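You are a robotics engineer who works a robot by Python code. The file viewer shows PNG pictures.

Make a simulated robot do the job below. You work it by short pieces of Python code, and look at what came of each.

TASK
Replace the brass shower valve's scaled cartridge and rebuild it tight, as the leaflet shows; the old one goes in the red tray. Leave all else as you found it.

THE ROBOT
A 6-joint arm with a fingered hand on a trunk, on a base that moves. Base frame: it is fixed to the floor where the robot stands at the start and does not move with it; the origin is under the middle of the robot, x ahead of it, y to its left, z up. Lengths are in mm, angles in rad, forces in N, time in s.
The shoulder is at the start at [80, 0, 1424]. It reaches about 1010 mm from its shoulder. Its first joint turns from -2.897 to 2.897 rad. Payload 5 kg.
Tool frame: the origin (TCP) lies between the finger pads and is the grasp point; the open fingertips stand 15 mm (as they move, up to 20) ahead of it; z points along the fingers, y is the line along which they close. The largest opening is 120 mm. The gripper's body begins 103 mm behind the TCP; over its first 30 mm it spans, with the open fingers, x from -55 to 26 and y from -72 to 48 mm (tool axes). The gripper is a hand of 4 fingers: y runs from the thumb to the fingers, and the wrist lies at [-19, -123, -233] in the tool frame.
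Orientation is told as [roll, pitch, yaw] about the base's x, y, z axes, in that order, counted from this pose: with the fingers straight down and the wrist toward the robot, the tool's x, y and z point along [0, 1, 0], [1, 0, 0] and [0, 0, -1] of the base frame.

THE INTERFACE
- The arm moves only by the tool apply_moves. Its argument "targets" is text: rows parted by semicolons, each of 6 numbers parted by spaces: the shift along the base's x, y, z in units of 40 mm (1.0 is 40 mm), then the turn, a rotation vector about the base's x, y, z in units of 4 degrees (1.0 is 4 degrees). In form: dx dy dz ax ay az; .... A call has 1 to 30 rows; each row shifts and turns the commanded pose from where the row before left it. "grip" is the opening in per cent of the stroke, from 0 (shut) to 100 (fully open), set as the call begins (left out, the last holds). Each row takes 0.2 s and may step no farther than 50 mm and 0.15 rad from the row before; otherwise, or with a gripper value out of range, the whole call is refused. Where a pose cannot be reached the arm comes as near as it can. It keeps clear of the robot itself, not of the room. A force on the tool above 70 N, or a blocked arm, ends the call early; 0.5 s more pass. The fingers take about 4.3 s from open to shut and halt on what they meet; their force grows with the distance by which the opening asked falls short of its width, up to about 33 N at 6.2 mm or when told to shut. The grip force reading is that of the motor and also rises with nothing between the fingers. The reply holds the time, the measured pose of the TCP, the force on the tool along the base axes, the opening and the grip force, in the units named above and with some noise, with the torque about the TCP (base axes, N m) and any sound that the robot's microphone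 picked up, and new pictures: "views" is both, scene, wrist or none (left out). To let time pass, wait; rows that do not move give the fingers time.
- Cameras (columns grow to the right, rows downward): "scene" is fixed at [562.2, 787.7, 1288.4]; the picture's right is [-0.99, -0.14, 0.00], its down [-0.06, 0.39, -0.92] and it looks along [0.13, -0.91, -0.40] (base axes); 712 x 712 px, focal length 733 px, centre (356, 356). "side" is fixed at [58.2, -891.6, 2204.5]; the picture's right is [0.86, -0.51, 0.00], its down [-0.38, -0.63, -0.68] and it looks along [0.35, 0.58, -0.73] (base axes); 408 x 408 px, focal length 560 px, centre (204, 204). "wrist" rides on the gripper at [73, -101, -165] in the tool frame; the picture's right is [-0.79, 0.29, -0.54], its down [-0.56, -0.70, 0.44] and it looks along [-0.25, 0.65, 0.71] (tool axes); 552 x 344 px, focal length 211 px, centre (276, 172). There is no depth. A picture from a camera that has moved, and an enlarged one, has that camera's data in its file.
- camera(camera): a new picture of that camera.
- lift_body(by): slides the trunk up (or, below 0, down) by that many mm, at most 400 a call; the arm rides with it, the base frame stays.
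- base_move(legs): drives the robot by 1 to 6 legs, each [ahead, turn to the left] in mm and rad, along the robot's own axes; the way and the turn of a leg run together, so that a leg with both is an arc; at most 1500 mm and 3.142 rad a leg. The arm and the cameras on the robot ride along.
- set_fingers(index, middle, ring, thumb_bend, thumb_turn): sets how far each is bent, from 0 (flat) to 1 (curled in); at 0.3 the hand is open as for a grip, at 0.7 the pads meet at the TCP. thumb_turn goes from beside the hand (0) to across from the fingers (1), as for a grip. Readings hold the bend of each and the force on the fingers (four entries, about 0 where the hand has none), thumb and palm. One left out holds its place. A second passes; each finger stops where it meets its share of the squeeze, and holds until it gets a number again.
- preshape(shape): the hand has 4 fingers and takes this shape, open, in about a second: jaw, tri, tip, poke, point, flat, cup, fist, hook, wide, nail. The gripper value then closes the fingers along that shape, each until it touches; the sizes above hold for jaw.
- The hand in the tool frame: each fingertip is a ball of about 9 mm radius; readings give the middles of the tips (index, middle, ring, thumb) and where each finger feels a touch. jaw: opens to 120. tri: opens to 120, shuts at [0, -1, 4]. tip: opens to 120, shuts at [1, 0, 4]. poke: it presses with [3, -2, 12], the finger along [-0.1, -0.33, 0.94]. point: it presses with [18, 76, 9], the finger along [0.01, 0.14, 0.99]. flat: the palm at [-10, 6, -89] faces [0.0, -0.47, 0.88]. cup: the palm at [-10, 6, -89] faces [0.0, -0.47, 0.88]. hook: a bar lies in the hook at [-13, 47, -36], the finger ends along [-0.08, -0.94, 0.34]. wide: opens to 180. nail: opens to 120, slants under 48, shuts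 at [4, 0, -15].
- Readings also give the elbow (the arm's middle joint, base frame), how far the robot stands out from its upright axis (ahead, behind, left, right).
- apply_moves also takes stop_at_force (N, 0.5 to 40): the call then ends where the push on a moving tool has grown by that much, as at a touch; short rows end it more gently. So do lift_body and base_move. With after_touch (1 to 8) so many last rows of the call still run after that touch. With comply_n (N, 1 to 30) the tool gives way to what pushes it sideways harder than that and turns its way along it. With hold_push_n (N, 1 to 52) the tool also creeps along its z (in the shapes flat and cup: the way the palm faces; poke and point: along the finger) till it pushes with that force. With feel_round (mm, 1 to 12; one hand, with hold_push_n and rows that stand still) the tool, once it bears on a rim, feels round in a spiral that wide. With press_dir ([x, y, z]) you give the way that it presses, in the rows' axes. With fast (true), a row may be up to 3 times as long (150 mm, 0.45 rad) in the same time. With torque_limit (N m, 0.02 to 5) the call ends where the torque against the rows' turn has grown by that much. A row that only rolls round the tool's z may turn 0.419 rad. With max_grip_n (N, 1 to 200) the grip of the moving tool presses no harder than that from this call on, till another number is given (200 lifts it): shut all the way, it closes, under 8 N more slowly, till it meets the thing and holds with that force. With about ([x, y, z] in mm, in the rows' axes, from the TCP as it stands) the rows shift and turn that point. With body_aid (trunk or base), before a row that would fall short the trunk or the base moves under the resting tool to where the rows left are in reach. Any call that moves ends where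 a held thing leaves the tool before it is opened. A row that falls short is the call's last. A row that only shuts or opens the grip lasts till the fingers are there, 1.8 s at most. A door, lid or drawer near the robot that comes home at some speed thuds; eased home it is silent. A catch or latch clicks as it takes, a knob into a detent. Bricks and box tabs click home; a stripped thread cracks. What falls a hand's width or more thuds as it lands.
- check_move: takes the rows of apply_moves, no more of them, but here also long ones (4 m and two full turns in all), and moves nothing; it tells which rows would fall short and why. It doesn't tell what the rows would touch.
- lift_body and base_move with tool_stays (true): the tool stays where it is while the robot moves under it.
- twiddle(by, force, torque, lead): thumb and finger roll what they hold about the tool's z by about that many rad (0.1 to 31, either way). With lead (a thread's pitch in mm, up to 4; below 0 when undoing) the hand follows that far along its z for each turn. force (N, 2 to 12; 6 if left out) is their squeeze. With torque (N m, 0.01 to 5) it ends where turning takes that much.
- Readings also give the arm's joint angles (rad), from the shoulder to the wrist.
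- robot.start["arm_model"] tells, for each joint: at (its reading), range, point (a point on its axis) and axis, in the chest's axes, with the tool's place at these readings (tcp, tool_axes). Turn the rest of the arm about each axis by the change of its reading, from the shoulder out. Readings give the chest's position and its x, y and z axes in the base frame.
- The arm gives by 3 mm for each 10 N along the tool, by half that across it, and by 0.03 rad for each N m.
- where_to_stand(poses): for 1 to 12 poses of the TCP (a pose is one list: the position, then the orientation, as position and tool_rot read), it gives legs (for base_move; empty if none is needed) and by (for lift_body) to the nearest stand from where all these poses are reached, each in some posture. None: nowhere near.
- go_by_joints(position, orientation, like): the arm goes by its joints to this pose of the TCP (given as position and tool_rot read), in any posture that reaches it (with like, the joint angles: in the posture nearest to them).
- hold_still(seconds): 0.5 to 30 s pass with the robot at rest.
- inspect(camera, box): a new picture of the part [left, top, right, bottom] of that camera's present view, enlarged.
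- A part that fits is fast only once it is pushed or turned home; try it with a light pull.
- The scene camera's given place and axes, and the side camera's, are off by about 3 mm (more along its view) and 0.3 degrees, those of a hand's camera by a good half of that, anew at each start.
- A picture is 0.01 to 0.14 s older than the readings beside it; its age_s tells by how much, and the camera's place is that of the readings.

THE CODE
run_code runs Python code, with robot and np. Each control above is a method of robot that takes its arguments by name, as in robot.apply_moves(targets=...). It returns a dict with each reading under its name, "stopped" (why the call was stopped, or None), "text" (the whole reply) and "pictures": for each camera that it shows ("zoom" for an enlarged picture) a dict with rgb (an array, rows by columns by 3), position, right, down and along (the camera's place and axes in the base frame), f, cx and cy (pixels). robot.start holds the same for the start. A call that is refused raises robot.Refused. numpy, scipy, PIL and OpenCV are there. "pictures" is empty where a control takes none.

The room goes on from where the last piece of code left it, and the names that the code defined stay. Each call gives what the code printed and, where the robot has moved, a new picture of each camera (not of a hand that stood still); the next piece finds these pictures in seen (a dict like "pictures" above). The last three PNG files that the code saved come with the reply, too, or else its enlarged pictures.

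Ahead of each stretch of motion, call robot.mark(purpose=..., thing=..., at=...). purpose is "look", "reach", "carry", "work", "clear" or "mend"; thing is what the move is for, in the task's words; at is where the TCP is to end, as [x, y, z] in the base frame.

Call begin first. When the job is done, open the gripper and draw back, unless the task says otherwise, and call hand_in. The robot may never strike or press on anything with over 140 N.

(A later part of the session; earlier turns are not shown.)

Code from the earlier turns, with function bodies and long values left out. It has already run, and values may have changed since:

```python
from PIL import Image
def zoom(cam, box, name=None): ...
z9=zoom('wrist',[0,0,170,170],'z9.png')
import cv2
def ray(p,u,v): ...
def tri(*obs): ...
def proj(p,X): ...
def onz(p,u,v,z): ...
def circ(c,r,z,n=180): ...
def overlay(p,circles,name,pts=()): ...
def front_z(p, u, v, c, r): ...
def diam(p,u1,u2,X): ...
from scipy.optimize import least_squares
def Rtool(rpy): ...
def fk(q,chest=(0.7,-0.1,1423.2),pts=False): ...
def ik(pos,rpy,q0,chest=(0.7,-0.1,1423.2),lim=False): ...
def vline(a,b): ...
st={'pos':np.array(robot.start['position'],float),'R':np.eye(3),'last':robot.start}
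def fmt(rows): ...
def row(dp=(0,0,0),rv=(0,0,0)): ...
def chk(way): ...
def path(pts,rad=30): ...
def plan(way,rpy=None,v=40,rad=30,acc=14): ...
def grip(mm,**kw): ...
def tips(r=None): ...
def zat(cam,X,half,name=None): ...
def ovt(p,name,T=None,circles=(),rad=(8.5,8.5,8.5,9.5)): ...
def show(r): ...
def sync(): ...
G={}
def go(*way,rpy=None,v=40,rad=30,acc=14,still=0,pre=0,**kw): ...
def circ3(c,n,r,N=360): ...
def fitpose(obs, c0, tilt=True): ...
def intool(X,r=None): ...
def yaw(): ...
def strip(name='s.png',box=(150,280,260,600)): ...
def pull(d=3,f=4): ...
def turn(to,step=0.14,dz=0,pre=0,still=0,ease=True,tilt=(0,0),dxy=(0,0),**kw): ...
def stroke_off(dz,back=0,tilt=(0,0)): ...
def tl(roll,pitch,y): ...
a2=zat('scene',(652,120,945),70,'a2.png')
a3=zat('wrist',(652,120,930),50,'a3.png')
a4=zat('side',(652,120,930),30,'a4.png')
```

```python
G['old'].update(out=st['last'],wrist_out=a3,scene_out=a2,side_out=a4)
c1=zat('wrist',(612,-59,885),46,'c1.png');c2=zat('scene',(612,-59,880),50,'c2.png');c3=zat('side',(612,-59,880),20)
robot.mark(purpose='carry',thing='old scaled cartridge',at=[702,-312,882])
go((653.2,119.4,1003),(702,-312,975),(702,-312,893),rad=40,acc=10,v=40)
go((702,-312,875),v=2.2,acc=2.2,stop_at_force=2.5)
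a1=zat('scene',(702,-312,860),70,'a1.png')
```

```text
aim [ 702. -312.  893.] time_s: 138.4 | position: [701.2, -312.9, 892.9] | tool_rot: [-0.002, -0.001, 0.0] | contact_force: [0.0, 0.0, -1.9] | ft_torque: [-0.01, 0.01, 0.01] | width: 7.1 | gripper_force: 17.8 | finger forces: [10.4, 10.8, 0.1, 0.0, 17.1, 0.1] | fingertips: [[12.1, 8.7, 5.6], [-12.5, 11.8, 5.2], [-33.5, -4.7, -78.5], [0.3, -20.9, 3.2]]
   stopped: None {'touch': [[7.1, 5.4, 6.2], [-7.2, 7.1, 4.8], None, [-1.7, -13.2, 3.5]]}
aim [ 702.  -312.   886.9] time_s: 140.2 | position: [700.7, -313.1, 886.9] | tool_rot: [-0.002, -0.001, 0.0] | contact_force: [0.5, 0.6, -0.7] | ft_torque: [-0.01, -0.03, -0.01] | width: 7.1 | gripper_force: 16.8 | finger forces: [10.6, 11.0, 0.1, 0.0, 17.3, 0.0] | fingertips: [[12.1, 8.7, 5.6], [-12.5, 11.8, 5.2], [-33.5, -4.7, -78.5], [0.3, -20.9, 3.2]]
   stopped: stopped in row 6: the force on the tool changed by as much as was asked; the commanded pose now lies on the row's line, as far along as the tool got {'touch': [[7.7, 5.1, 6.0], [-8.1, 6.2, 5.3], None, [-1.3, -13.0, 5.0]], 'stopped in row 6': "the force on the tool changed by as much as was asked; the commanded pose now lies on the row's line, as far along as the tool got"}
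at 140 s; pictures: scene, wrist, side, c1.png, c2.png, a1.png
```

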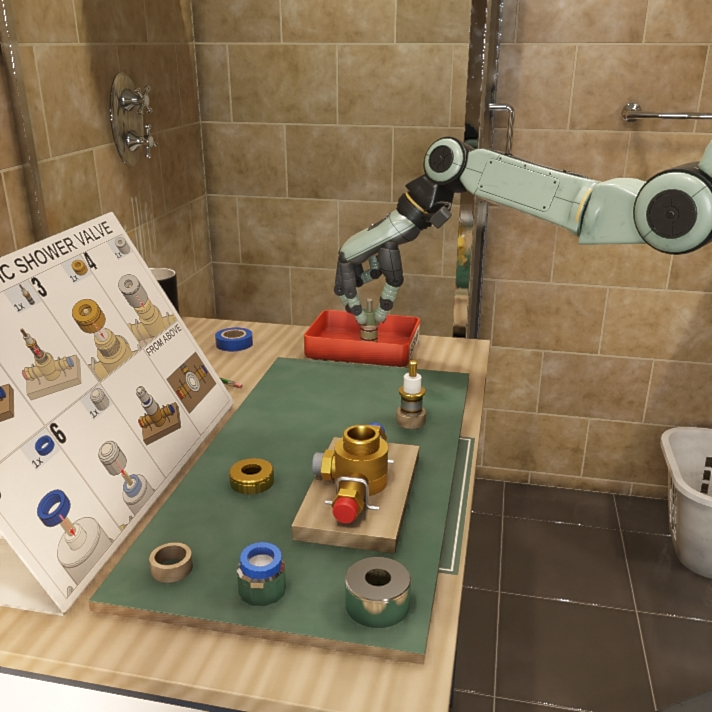

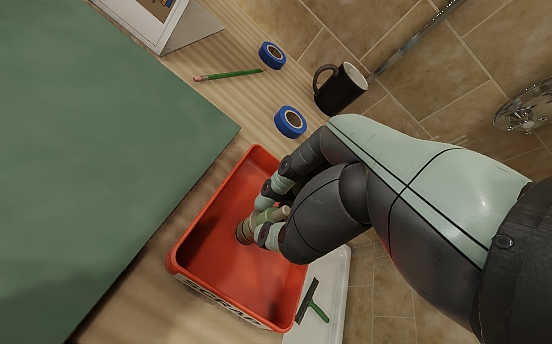

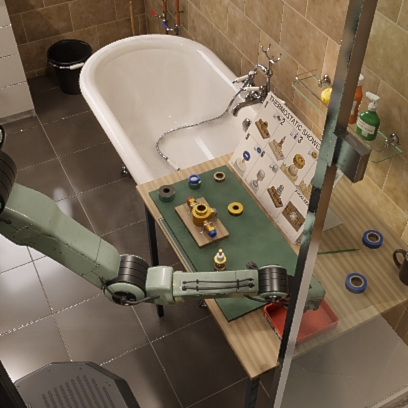

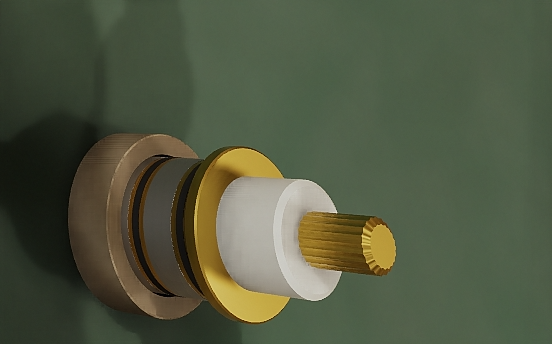

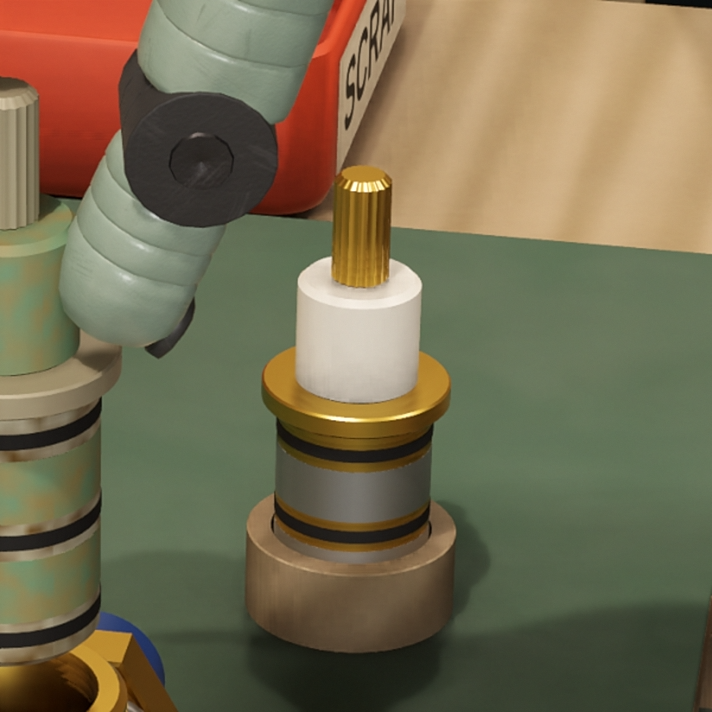

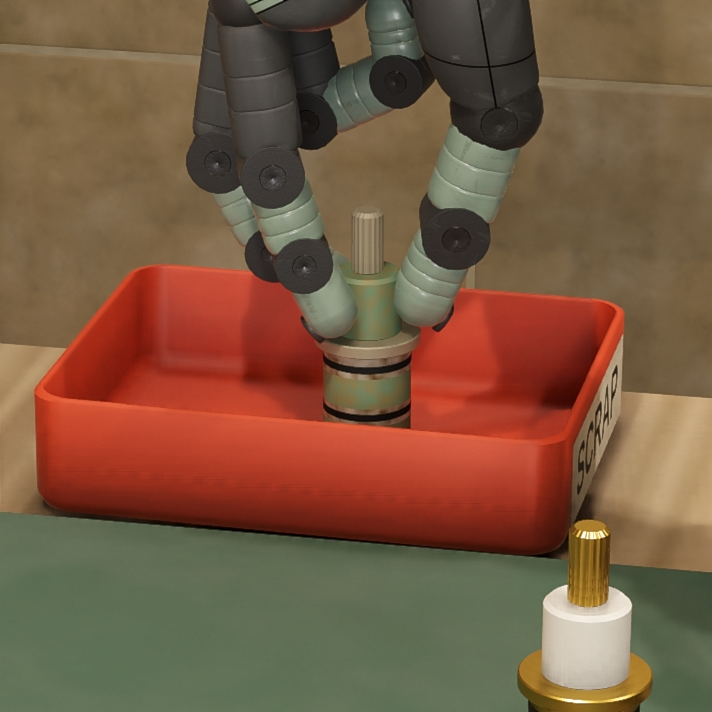

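```python
print(tri((c1,383,246),(c2,363,174)),tri((c1,383,246),(z9,233,258)),tri((c1,383,246),(z9,233,258),(c2,363,174)))
G['empty']=dict(scene=zat('scene',(652,120,925),50,'e1.png'),side=zat('side',(652,120,915),17,'e2.png'))
NC=tri((c1,383,246),(z9,233,258),(c2,363,174))[0]
robot.mark(purpose='clear',thing='old scaled cartridge',at=[702,-312,935])
r=grip(46)
robot.mark(purpose='reach',thing='new cartridge',at=[NC[0],NC[1],894])
go((702,-312,965),(NC[0]+1,NC[1],965),(NC[0]+1,NC[1],915),rad=32,acc=11,v=38)
a2=zat('wrist',(612,-59,900),50,'a2.png');a1=zat('scene',(612,-59,895),55,'a1.png')
```

```text
(array([612.4, -55.8, 917.9]), [0.9, 0.9]) (array([613.4, -58.7, 915.4]), [0.6, 0.6]) (array([612.7, -58.7, 916. ]), [1.2, 0.3, 1.0])
time_s: 141.9 | position: [700.0, -311.8, 887.2] | tool_rot: [-0.002, -0.001, 0.0] | contact_force: [0.0, 1.3, -1.1] | ft_torque: [0.01, -0.02, 0.0] | width: 46.4 | gripper_force: 0.0 | finger forces: [0.0, 0.0, 0.0, 0.0, 0.0, 0.1] | fingertips: [[10.1, 32.1, 5.2], [-11.1, 32.1, 5.1], [-32.8, -7.7, -66.4], [-0.1, -34.5, 4.2]]
   stopped: None {'mean force': [0.07, -0.15, -0.05]}
aim [613.7 -58.7 915. ] time_s: 145.0 | position: [612.4, -58.3, 914.2] | tool_rot: [-0.002, -0.001, 0.0] | contact_force: [-0.5, 0.1, -0.3] | ft_torque: [-0.01, 0.01, 0.0] | width: 46.3 | gripper_force: 0.1 | finger forces: [0.0, 0.0, 0.1, 0.0, 0.1, 0.0] | fingertips: [[10.1, 32.1, 5.2], [-11.1, 32.1, 5.1], [-32.8, -7.7, -66.4], [-0.3, -32.2, 4.3]]
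at 145 s; pictures: scene, wrist, side, e2.png, a2.png, a1.png
```

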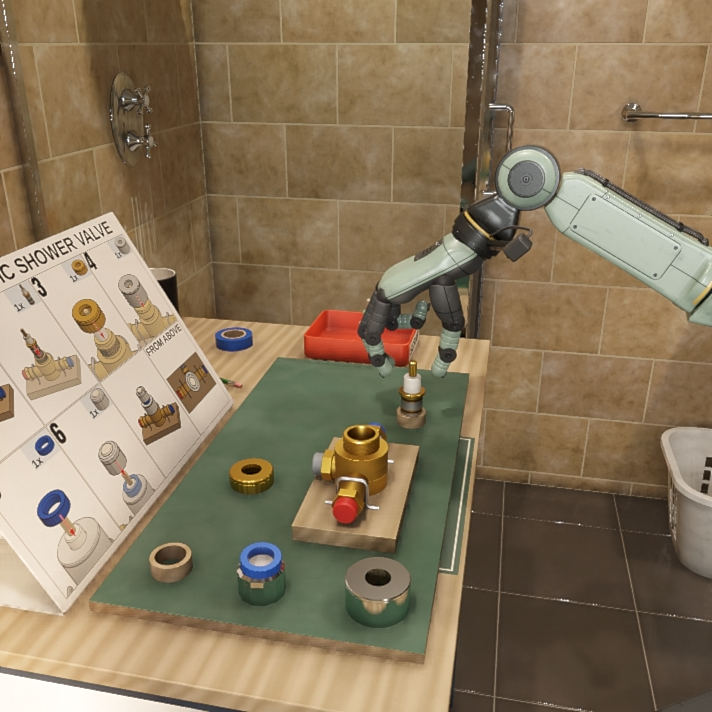

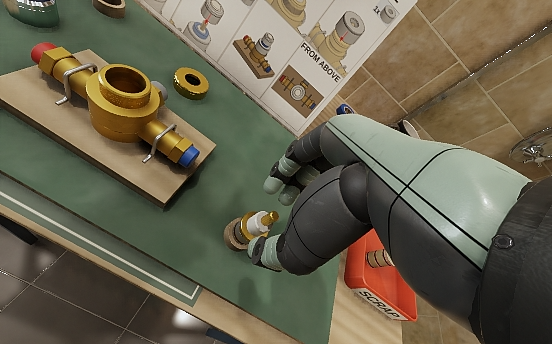

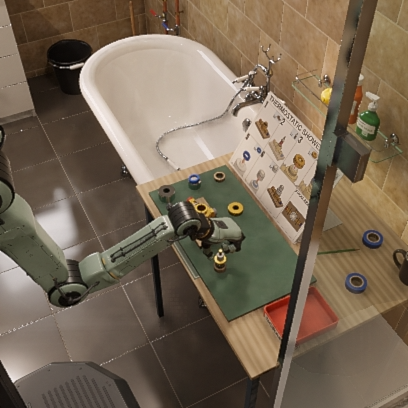

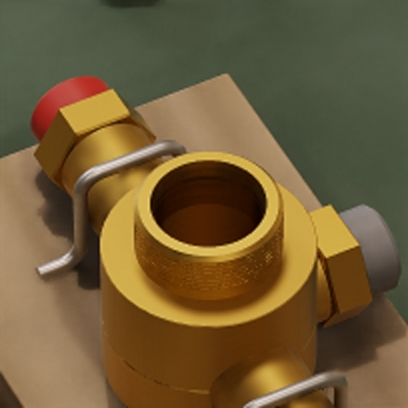

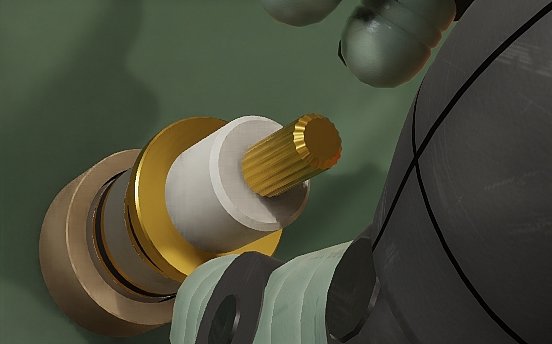

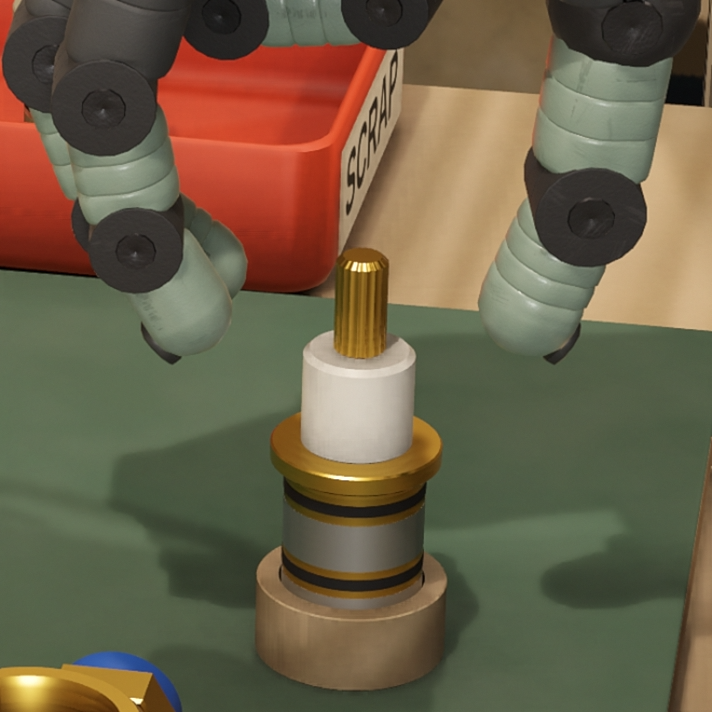

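```python
print(onz(a2,321,137,917),tri((a2,321,137),(a1,363,255)),tri((a2,321,137),(c1,383,246),(z9,233,258)))
print(onz(a2,262,171,896))
print('old ref',onz(G['old']['wrist0'],372,116,955),onz(G['old']['wrist0'],301,157,934))
```

```text
[612.9 -57.6 917. ] (array([611.9, -57.2, 917.4]), [0.6, 0.6]) (array([613.5, -58.5, 915.4]), [0.4, 0.5, 0.8])
[613. -58. 896.]
old ref [652.2 120.3 955. ] [651.9 120.  934. ]
at 145 s; pictures: none, as the robot has not moved
```

```python
st['pos']+=np.array([-0.9,-0.1,-0.2])
go((614.0,-58.3,893),v=8,acc=5,grip=34/1.2)
a2=zat('wrist',(612,-59,887),50,'a2.png');a1=zat('scene',(612,-59,885),55,'a1.png')
```

```text
aim [614.  -58.3 893. ] time_s: 146.2 | position: [614.4, -58.0, 892.2] | tool_rot: [-0.002, -0.001, 0.0] | contact_force: [-0.7, -0.2, 0.2] | ft_torque: [0.0, -0.01, 0.01] | width: 33.2 | gripper_force: 0.1 | finger forces: [0.0, 0.1, 0.1, 0.0, 0.0, 0.0] | fingertips: [[11.3, 26.8, 4.9], [-10.9, 25.2, 4.8], [-32.8, -7.7, -66.4], [-0.5, -26.5, 4.7]]
at 146 s; pictures: scene, wrist, side, a2.png, a1.png
```

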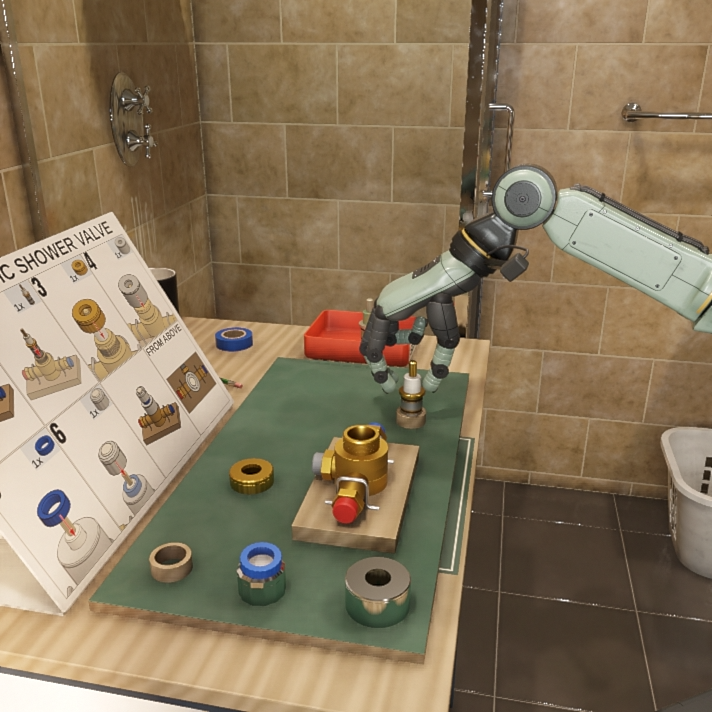

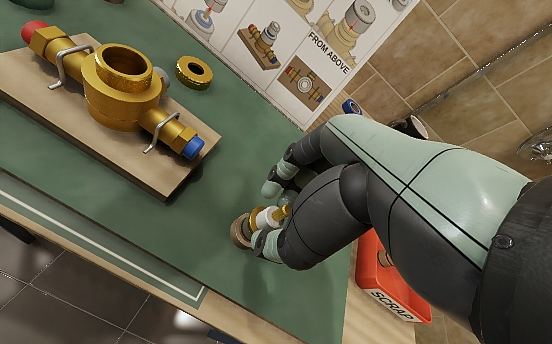

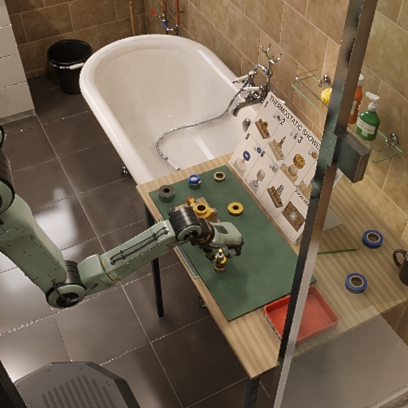

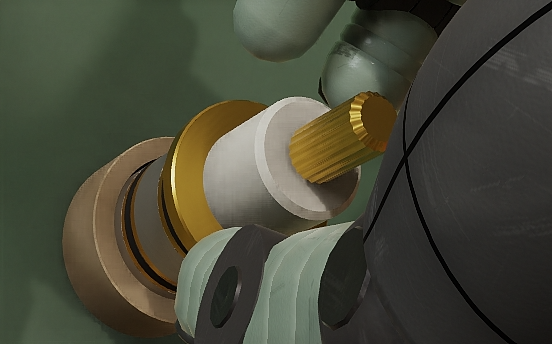

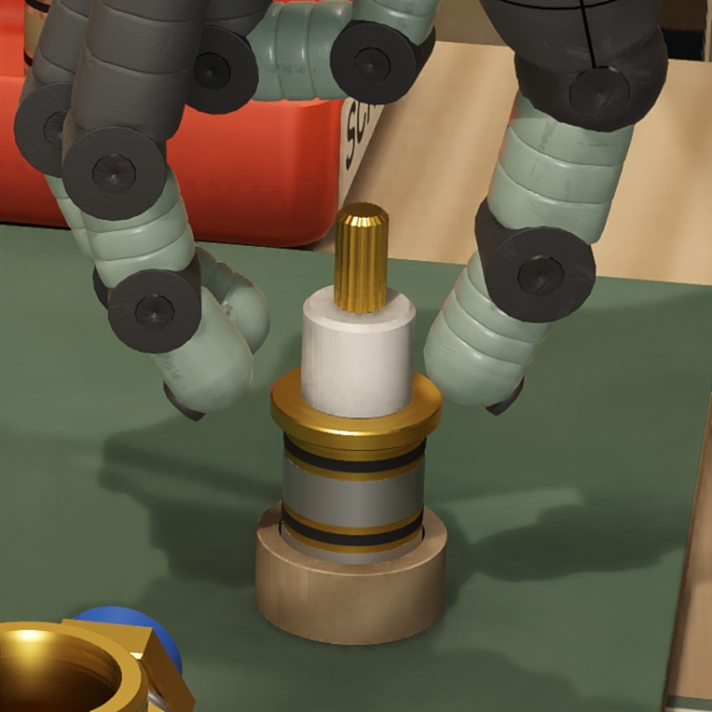

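```python
go((610.8,-58.3,893.3),v=3,acc=3)
r=show(robot.apply_moves(targets=fmt([row()]*6),grip=0,max_grip_n=14))
a2=zat('wrist',(612,-59,887),50,'a2.png');a1=zat('scene',(612,-59,885),55,'a1.png')
```

```text
aim [610.8 -58.3 893.3] time_s: 146.9 | position: [610.7, -57.0, 892.3] | tool_rot: [-0.002, -0.001, 0.0] | contact_force: [0.6, 0.1, -0.5] | ft_torque: [0.0, -0.01, -0.04] | width: 33.2 | gripper_force: 0.1 | finger forces: [0.1, 0.1, 0.0, 0.1, 0.1, 0.1] | fingertips: [[11.3, 26.8, 4.9], [-10.8, 25.7, 4.2], [-32.8, -7.7, -66.4], [-0.5, -26.5, 4.7]]
time_s: 149.7 | position: [610.8, -56.9, 891.9] | tool_rot: [-0.002, -0.001, 0.0] | contact_force: [0.5, 0.4, 0.3] | ft_torque: [0.02, -0.06, -0.01] | width: 12.4 | gripper_force: 9.8 | finger forces: [5.6, 5.3, 0.0, 0.0, 8.7, 0.0] | fingertips: [[11.8, 14.1, 5.3], [-10.8, 15.4, 5.2], [-32.5, -6.1, -78.2], [0.1, -17.6, 3.9]]
   stopped: None {'mean force': [0.06, 0.0, 0.45], 'touch': [[5.7, 11.1, 8.4], [-7.5, 10.9, 4.4], None, [-0.3, -10.5, 3.8]]}
at 150 s; pictures: scene, wrist, side, a2.png, a1.png
```

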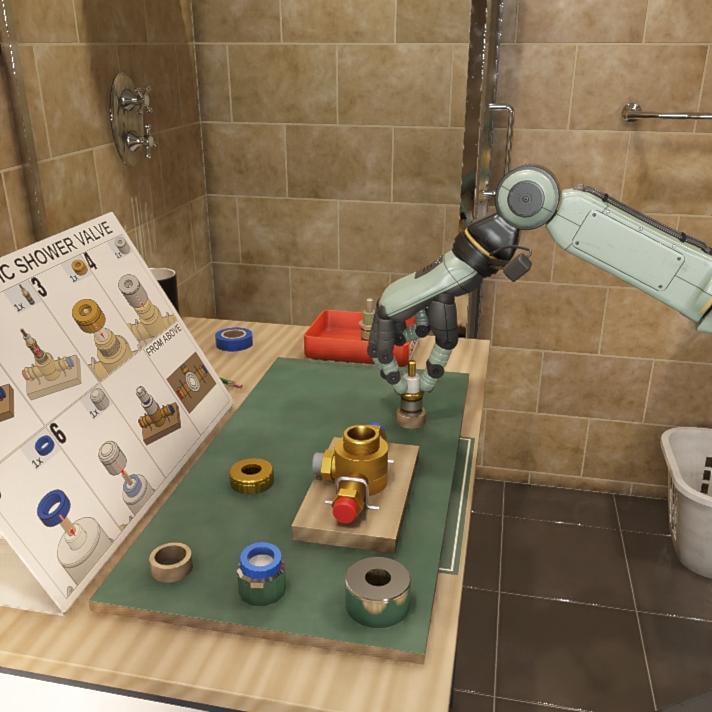

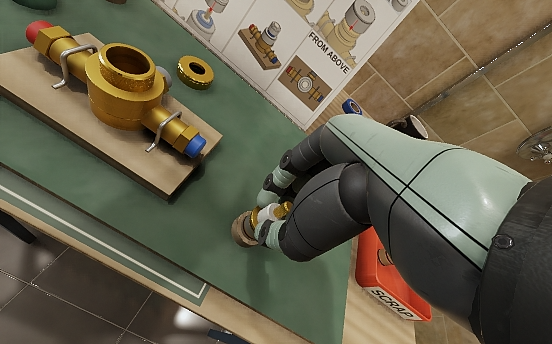

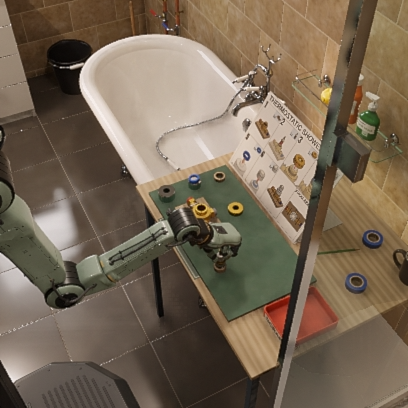

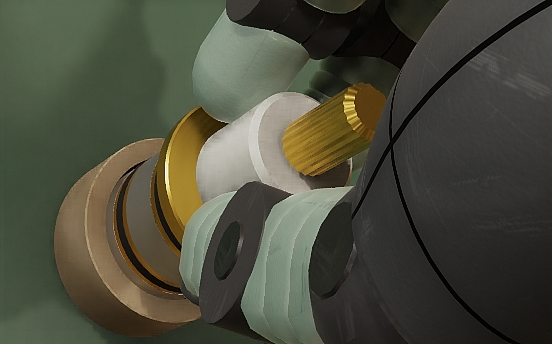

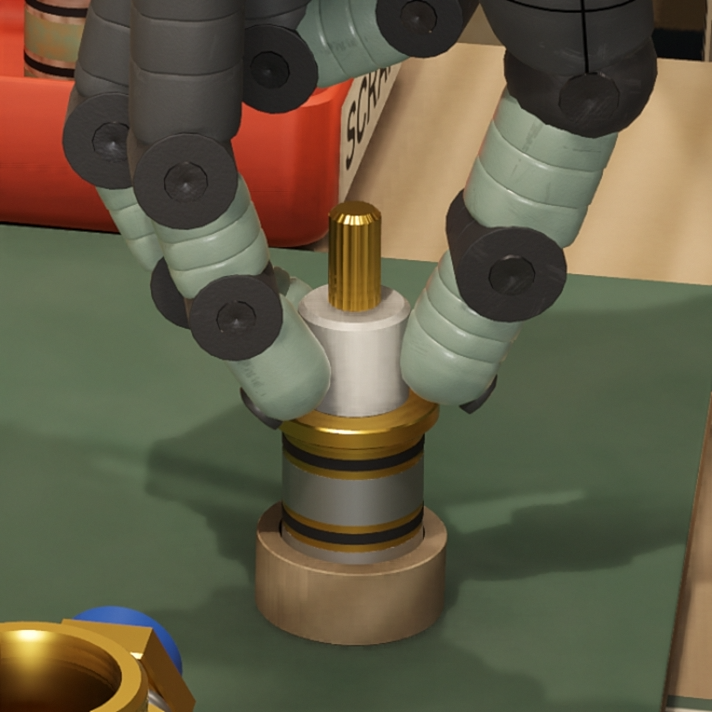

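```python
robot.mark(purpose='carry',thing='new cartridge',at=[651.5,119.7,931])
go((610.8,-58.3,914),v=5,acc=2.5,pre=1,max_grip_n=16)
b1=zat('scene',(612,-59,885),55,'b1.png')
if st['last']['contact_force'][2]>-3:
    go((610.8,-58.3,1000),(651.5,119.7,1003),(651.5,119.7,979),rad=28,acc=9,v=36)
a2=zat('scene',(652,120,945),70,'a2.png');a3=zat('wrist',(652,120,930),50,'a3.png');a4=zat('side',(652,120,930),30)
```

```text
aim [610.8 -58.3 914. ] time_s: 151.6 | position: [610.6, -57.9, 914.9] | tool_rot: [-0.002, -0.001, 0.0] | contact_force: [0.1, -0.8, -0.9] | ft_torque: [-0.03, -0.01, 0.01] | width: 12.3 | gripper_force: 16.3 | finger forces: [8.4, 9.4, 0.0, 0.0, 13.3, 0.0] | fingertips: [[11.5, 12.6, 5.1], [-10.8, 16.0, 4.3], [-33.5, -4.8, -77.5], [0.4, -17.8, 3.8]]
   stopped: None {'touch': [[6.5, 9.7, 4.8], [-7.2, 11.5, 4.0], None, [-0.4, -9.9, 4.0]]}
aim [651.5 119.7 979. ] time_s: 154.1 | position: [651.3, 120.8, 977.1] | tool_rot: [-0.004, 0.001, 0.0] | contact_force: [0.0, 0.8, -1.2] | ft_torque: [0.0, -0.01, 0.01] | width: 12.3 | gripper_force: 16.1 | finger forces: [8.3, 9.4, 0.0, 0.0, 13.2, 0.1] | fingertips: [[11.5, 12.6, 5.1], [-10.8, 16.0, 4.3], [-33.5, -4.8, -77.5], [0.4, -17.8, 3.8]]
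   stopped: None {'touch': [[6.3, 9.3, 5.0], [-6.5, 10.3, 4.3], None, [-1.5, -10.6, 3.6]]}
at 154 s; pictures: scene, wrist, side, b1.png, a2.png, a3.png
```

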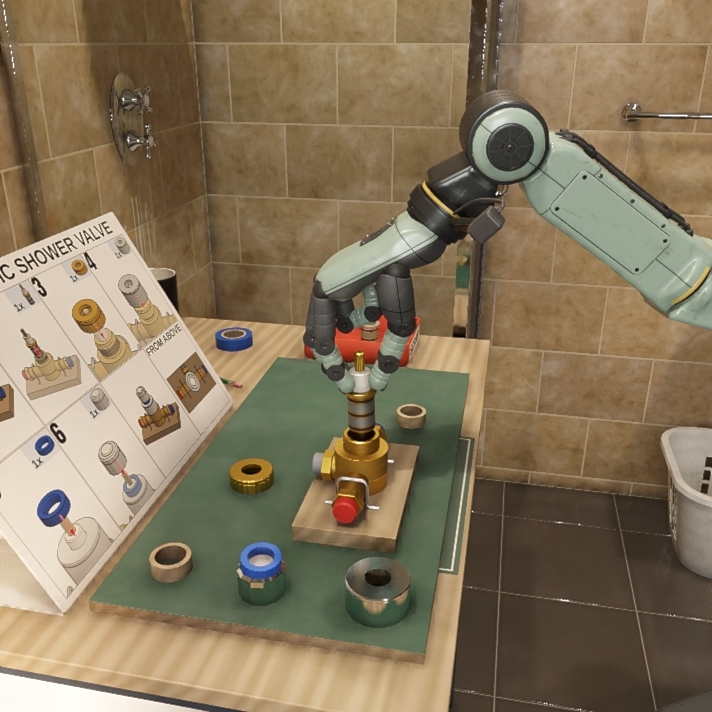

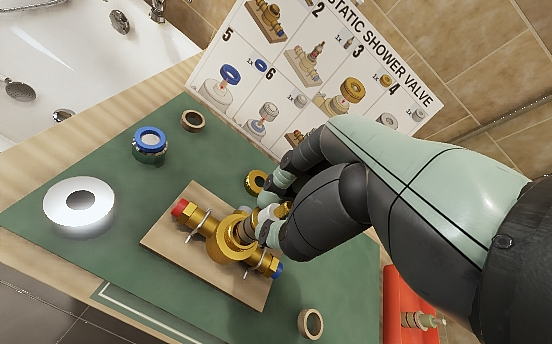

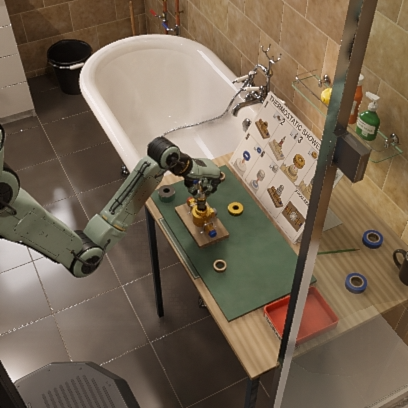

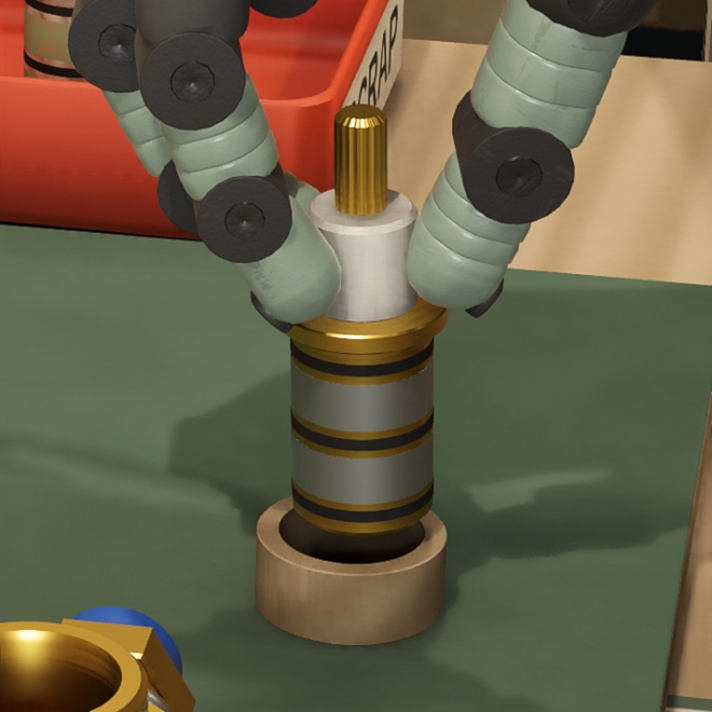

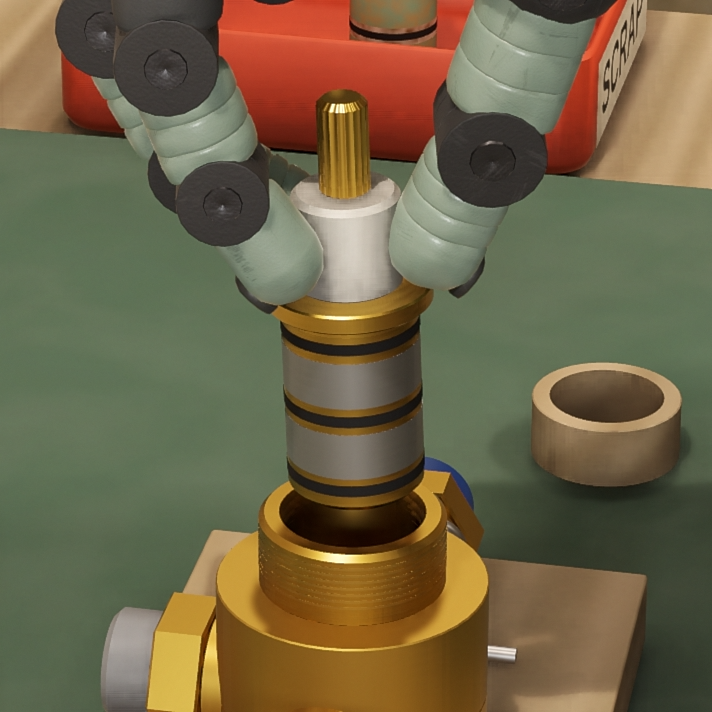

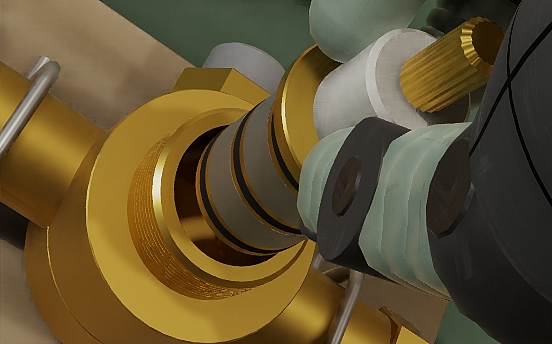

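```python
from scipy.ndimage import map_coordinates, gaussian_filter
def edges(p,X,win=6,mode='abs',keep=None):
    # X: 3D points along a curve; gives the strongest edge across the curve near each
    uv=proj(p,X);t=np.gradient(uv,axis=0);t/=np.linalg.norm(t,axis=1)[:,None];n=np.c_[t[:,1],-t[:,0]]
    im=gaussian_filter(p['rgb'].astype(float),(0.8,0.8,0));s=np.arange(-win,win+.01,.25);out=[]
    for q,nn in zip(uv,n):
        if keep and not keep(*q): continue
        pr=np.stack([map_coordinates(im[...,k],[q[1]+s*nn[1]-.5,q[0]+s*nn[0]-.5],order=1) for k in range(3)],1)
        if mode=='dark':
            g=pr.max(1);w=np.clip(g.min()+12-g,0,None);out.append(q+nn*(s@w)/w.sum())
        else:
            g=np.linalg.norm(np.gradient(pr,axis=0),axis=1);g=np.convolve(g,np.ones(5)/5,'same');out.append(q+nn*s[g.argmax()])
    return np.array(out)
def draw(p,curves,name,pts=(),k=2):
    im=cv2.resize(np.ascontiguousarray(p['rgb']),None,fx=k,fy=k,interpolation=cv2.INTER_CUBIC)
    for X in curves:
        uv=proj(p,X)*k-.5
        for q in uv[::4]: cv2.circle(im,(int(q[0]*16),int(q[1]*16)),12,(255,0,255),-1,cv2.LINE_AA,4)
    for q in pts: cv2.circle(im,(int((q[0]*k-.5)*16),int((q[1]*k-.5)*16)),16,(0,255,255),-1,cv2.LINE_AA,4)
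    Image.fromarray(im).save(name)
def shifted(p,X,pts):
    def f(d):
        uv=proj(p,X)+d;return np.array([np.linalg.norm(uv-q,axis=1).min() for q in pts])
    d=least_squares(f,[.1,.1],loss='soft_l1').x;q=dict(p);q['cx']=p['cx']+d[0];q['cy']=p['cy']+d[1];print('shift',d,np.median(f(d)));return q
UP=[0,0,1]
B=np.array([651.8,119.6,911.3])
es=edges(a2,circ3(B,UP,14.8,60),8,keep=lambda u,v:v>503);ew=edges(a3,circ3(B,UP,14.8,60),7,keep=lambda u,v:u<200 or (v>245 and u<232))
ps=shifted(a2,circ3(B,UP,14.8,2000),es);pw=shifted(a3,circ3(B,UP,14.8,2000),ew)
top=tri((ps,343,96),(pw,487,42));print('top',top)
x,e=fitpose([(ps,14,0,[(287,463),(424,463),(355,492)]),(pw,14,0,[(202,175),(212,212),(250,250)])],[651.5,120,924],tilt=False);print(x,e)
n=top[0]-x[:3];n/=np.linalg.norm(n);print(n*100)
cv=[circ3(B,UP,14.8)]+[circ3(x[:3]+n*h,n,14) for h in(0,15.3,30.6)]+[circ3(x[:3]+n*39.5,n,17),circ3(top[0],n,4)]
draw(ps,cv,'o1.png',es,k=1.5);draw(pw,cv,'o2.png',ew)
```

```text
shift [ 0.37 -1.9 ] 5.564301146867946
shift [-0.79 -1.1 ] 0.1722816547278783
top (array([ 654.9,  120.7, 1001.8]), [0.1, 0.1])
[652.8  117.94 919.77   0.     0.  ] 0.230708494569468
[ 2.56  3.36 99.91]
at 154 s; pictures: o1.png, o2.png
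```

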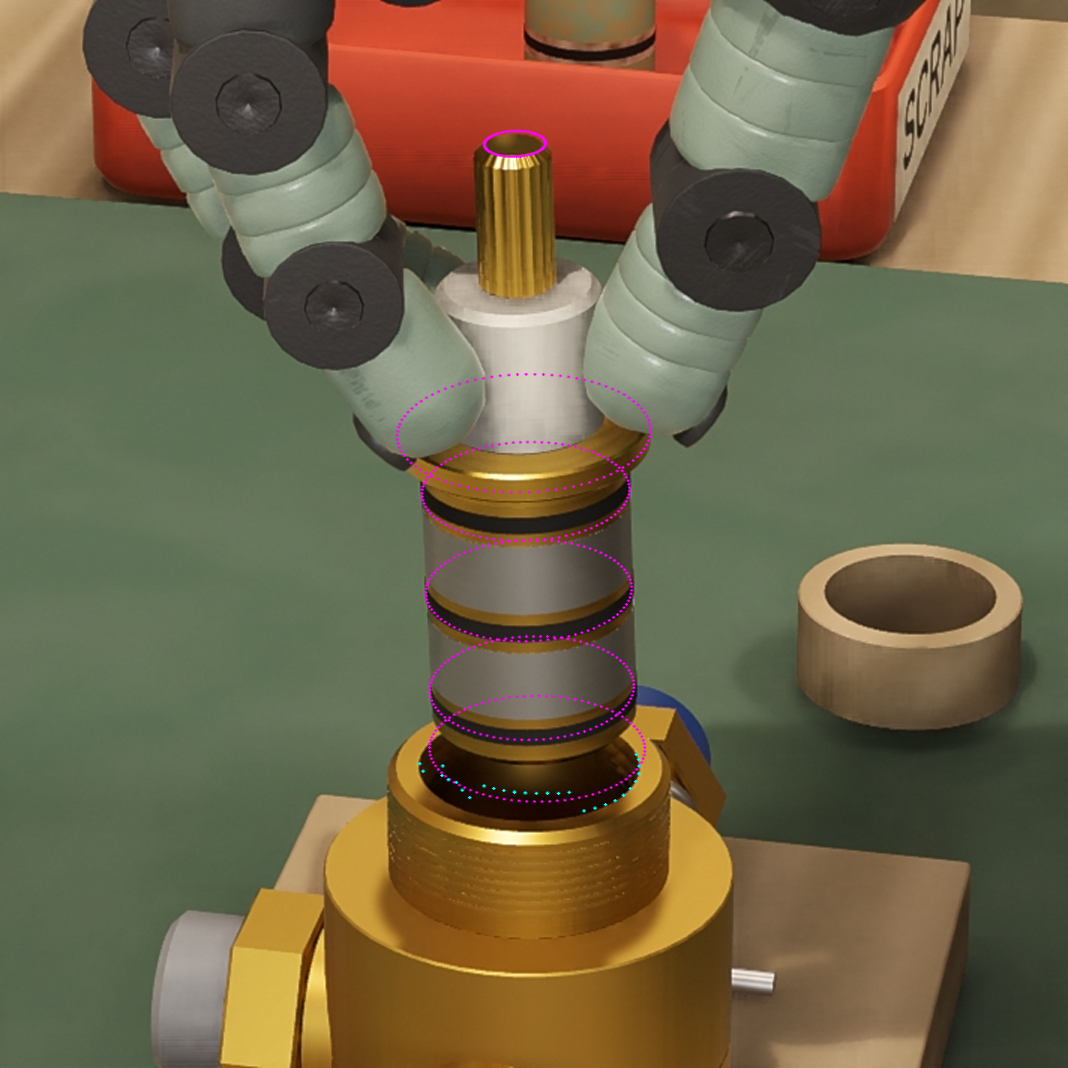

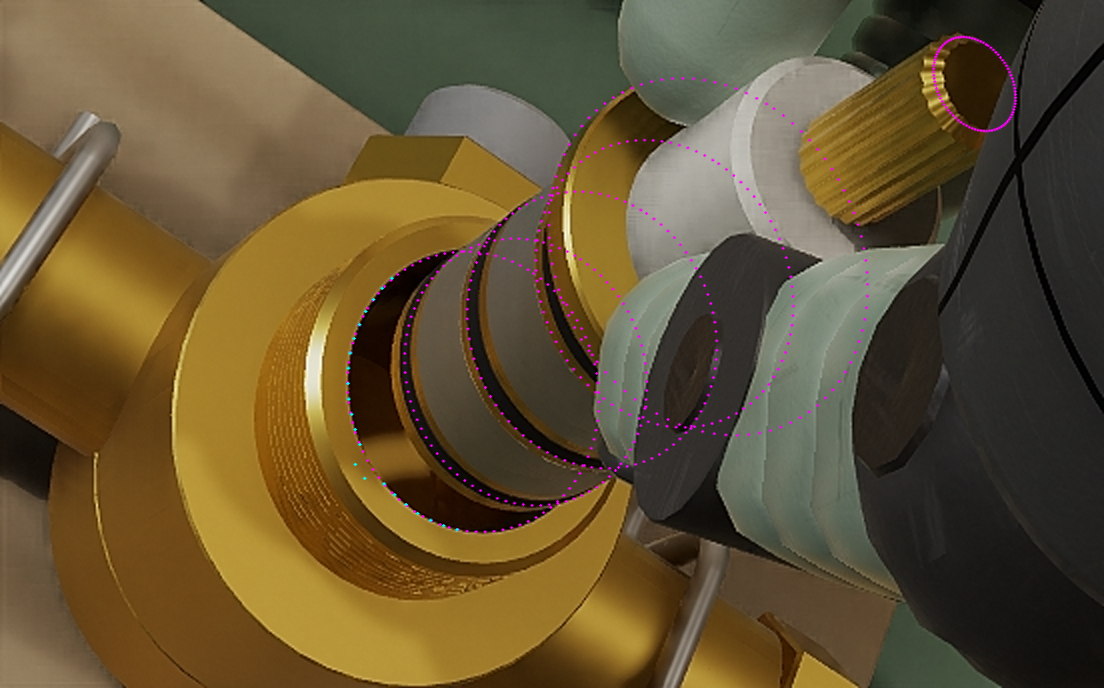

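```python
def anchor(p,X,uv):
    d=np.array(uv)-proj(p,X);q=dict(p);q['cx']=p['cx']+d[0];q['cy']=p['cy']+d[1];return q
ps=anchor(a2,B,(352.5,509.5))
es=edges(ps,circ3(B,UP,14.8,60),4,keep=lambda u,v:v>503);ps=shifted(ps,circ3(B,UP,14.8,2000),es)
SSH=np.array([ps['cx']-a2['cx'],ps['cy']-a2['cy']])/a2['f'];print('scene shift rad',SSH*1000)
top=tri((ps,343,96),(pw,487,42));print('top',top)
x,e=fitpose([(ps,14,0,[(287,463),(424,463),(355,492)]),(pw,14,0,[(202,175),(212,212),(250,250)])],[651.5,120,924],tilt=False);print(x,e)
n=top[0]-x[:3];n/=np.linalg.norm(n);print(n*100)
obs=[];E1=[];E2=[]
for h in(0,15.8,31.6):
    X=circ3(x[:3]+n*h,n,14,72)
    for p,E in((ps,E1),(pw,E2)):
        c=x[:3]+n*h;dirc=p['position']-c;dirc[2]=0;dirc/=np.linalg.norm(dirc)
        vis=((X-c)@dirc)/14>0.45
        ee=edges(p,X,5,'dark')[vis]
        if p is pw: ee=ee[ee[:,0]<292]
        obs.append((p,14,h,ee));E+=list(ee)
x2,e=fitpose(obs,x[:3]);print(x2[:3],x2[3:]*100,e)
n2=np.r_[x2[3:],1];n2/=np.linalg.norm(n2)
cv=[circ3(B,UP,14.8)]+[circ3(x2[:3]+n2*h,n2,14) for h in(0,15.8,31.6)]+[circ3(x2[:3]+n2*81.5,n2,4)]
draw(ps,cv,'o1.png',E1,k=1.5);draw(pw,cv,'o2.png',E2)
```

```text
shift [0.1  2.24] 0.4275136129569226
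scene shift rad [-1.39  3.01]
top (array([ 653.3,  122.1, 1004.8]), [0.6, 0.6])
[651.42 119.14 923.5    0.     0.  ] 0.17026188683192334
[ 2.31  3.64 99.91]
[651.33 119.58 924.03] [2.97 2.64] 0.19392830777322143
at 154 s; pictures: o1.png, o2.png
```

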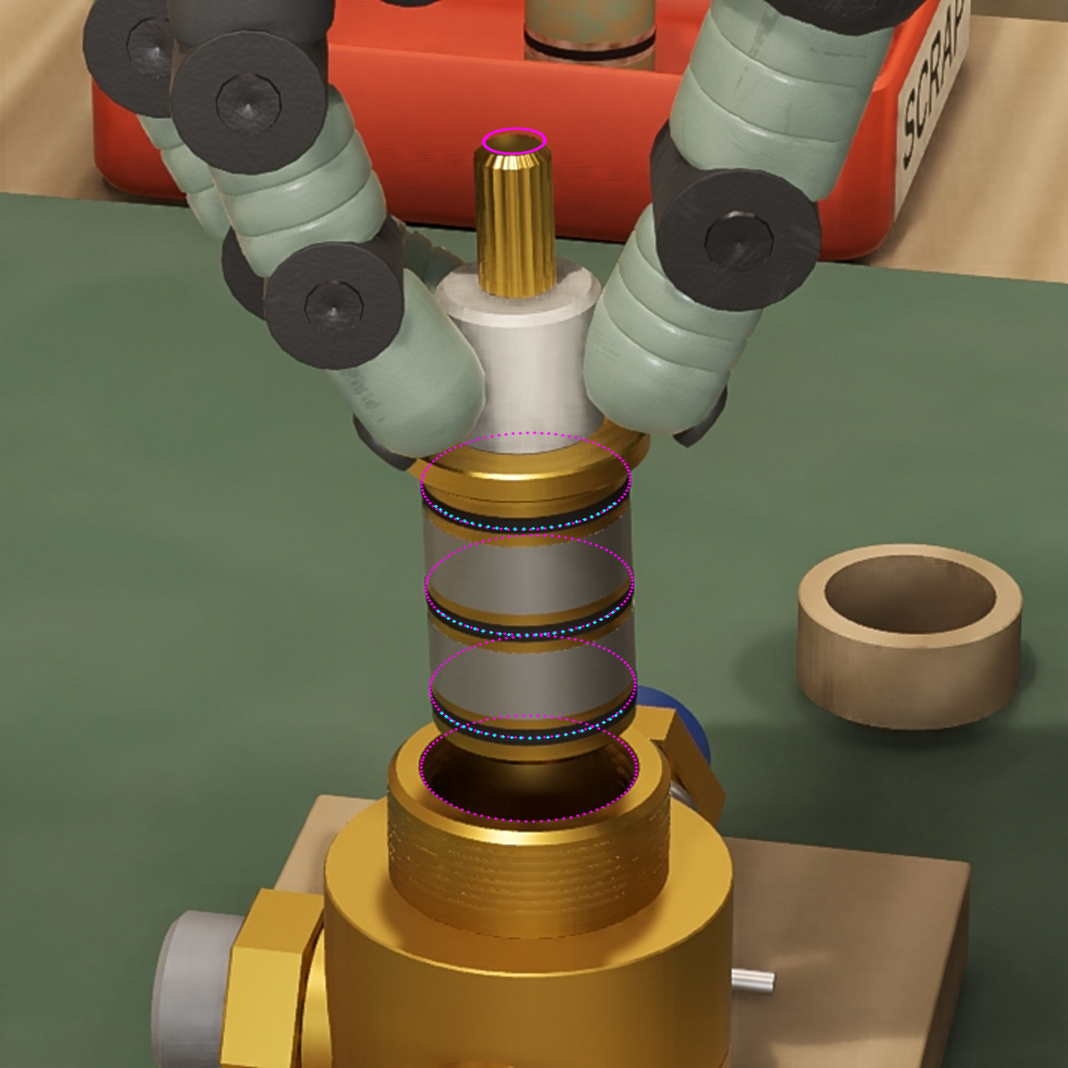

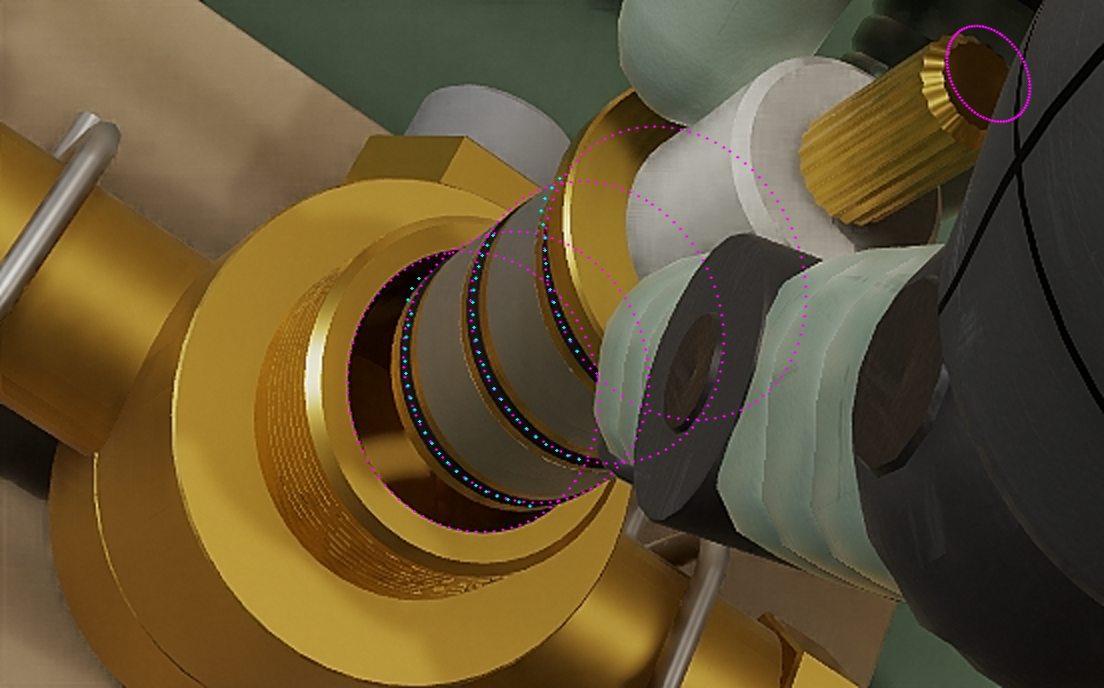

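```python
go((650.3,118.8,973),rpy=[0.029,-0.026,0],v=3,acc=2)
go((650.3,118.8,950),v=2.5,acc=2.5,stop_at_force=5)
a2=zat('scene',(652,120,935),60,'a2.png');a3=zat('wrist',(652,120,925),50,'a3.png')
```

```text
aim [650.3 118.8 973. ] time_s: 155.3 | position: [650.1, 118.1, 971.3] | tool_rot: [0.022, -0.027, -0.004] | contact_force: [0.4, -0.9, -2.0] | ft_torque: [0.01, -0.02, -0.03] | width: 12.3 | gripper_force: 16.0 | finger forces: [8.2, 9.2, 0.0, 0.0, 13.3, 0.0] | fingertips: [[11.5, 12.6, 5.1], [-10.8, 16.0, 4.3], [-33.5, -4.8, -77.5], [0.4, -17.8, 3.8]]
   stopped: None {'touch': [[6.4, 10.2, 4.7], [-6.9, 9.8, 3.9], None, [-1.4, -9.5, 3.6]]}
aim [650.3 118.8 950. ] time_s: 157.8 | position: [649.7, 118.8, 950.1] | tool_rot: [0.022, -0.028, -0.003] | contact_force: [0.4, 0.1, -0.2] | ft_torque: [0.01, -0.02, -0.02] | width: 12.6 | gripper_force: 15.9 | finger forces: [9.1, 8.5, 0.0, 0.0, 14.0, 0.1] | fingertips: [[11.1, 13.4, 4.1], [-12.2, 15.0, 4.2], [-33.5, -4.8, -77.5], [-1.7, -16.9, 2.4]]
   stopped: None {'touch': [[5.5, 9.7, 6.0], [-8.0, 10.5, 3.2], None, [-1.7, -9.4, 4.2]]}
at 158 s; pictures: scene, wrist, side, a2.png, a3.png
```

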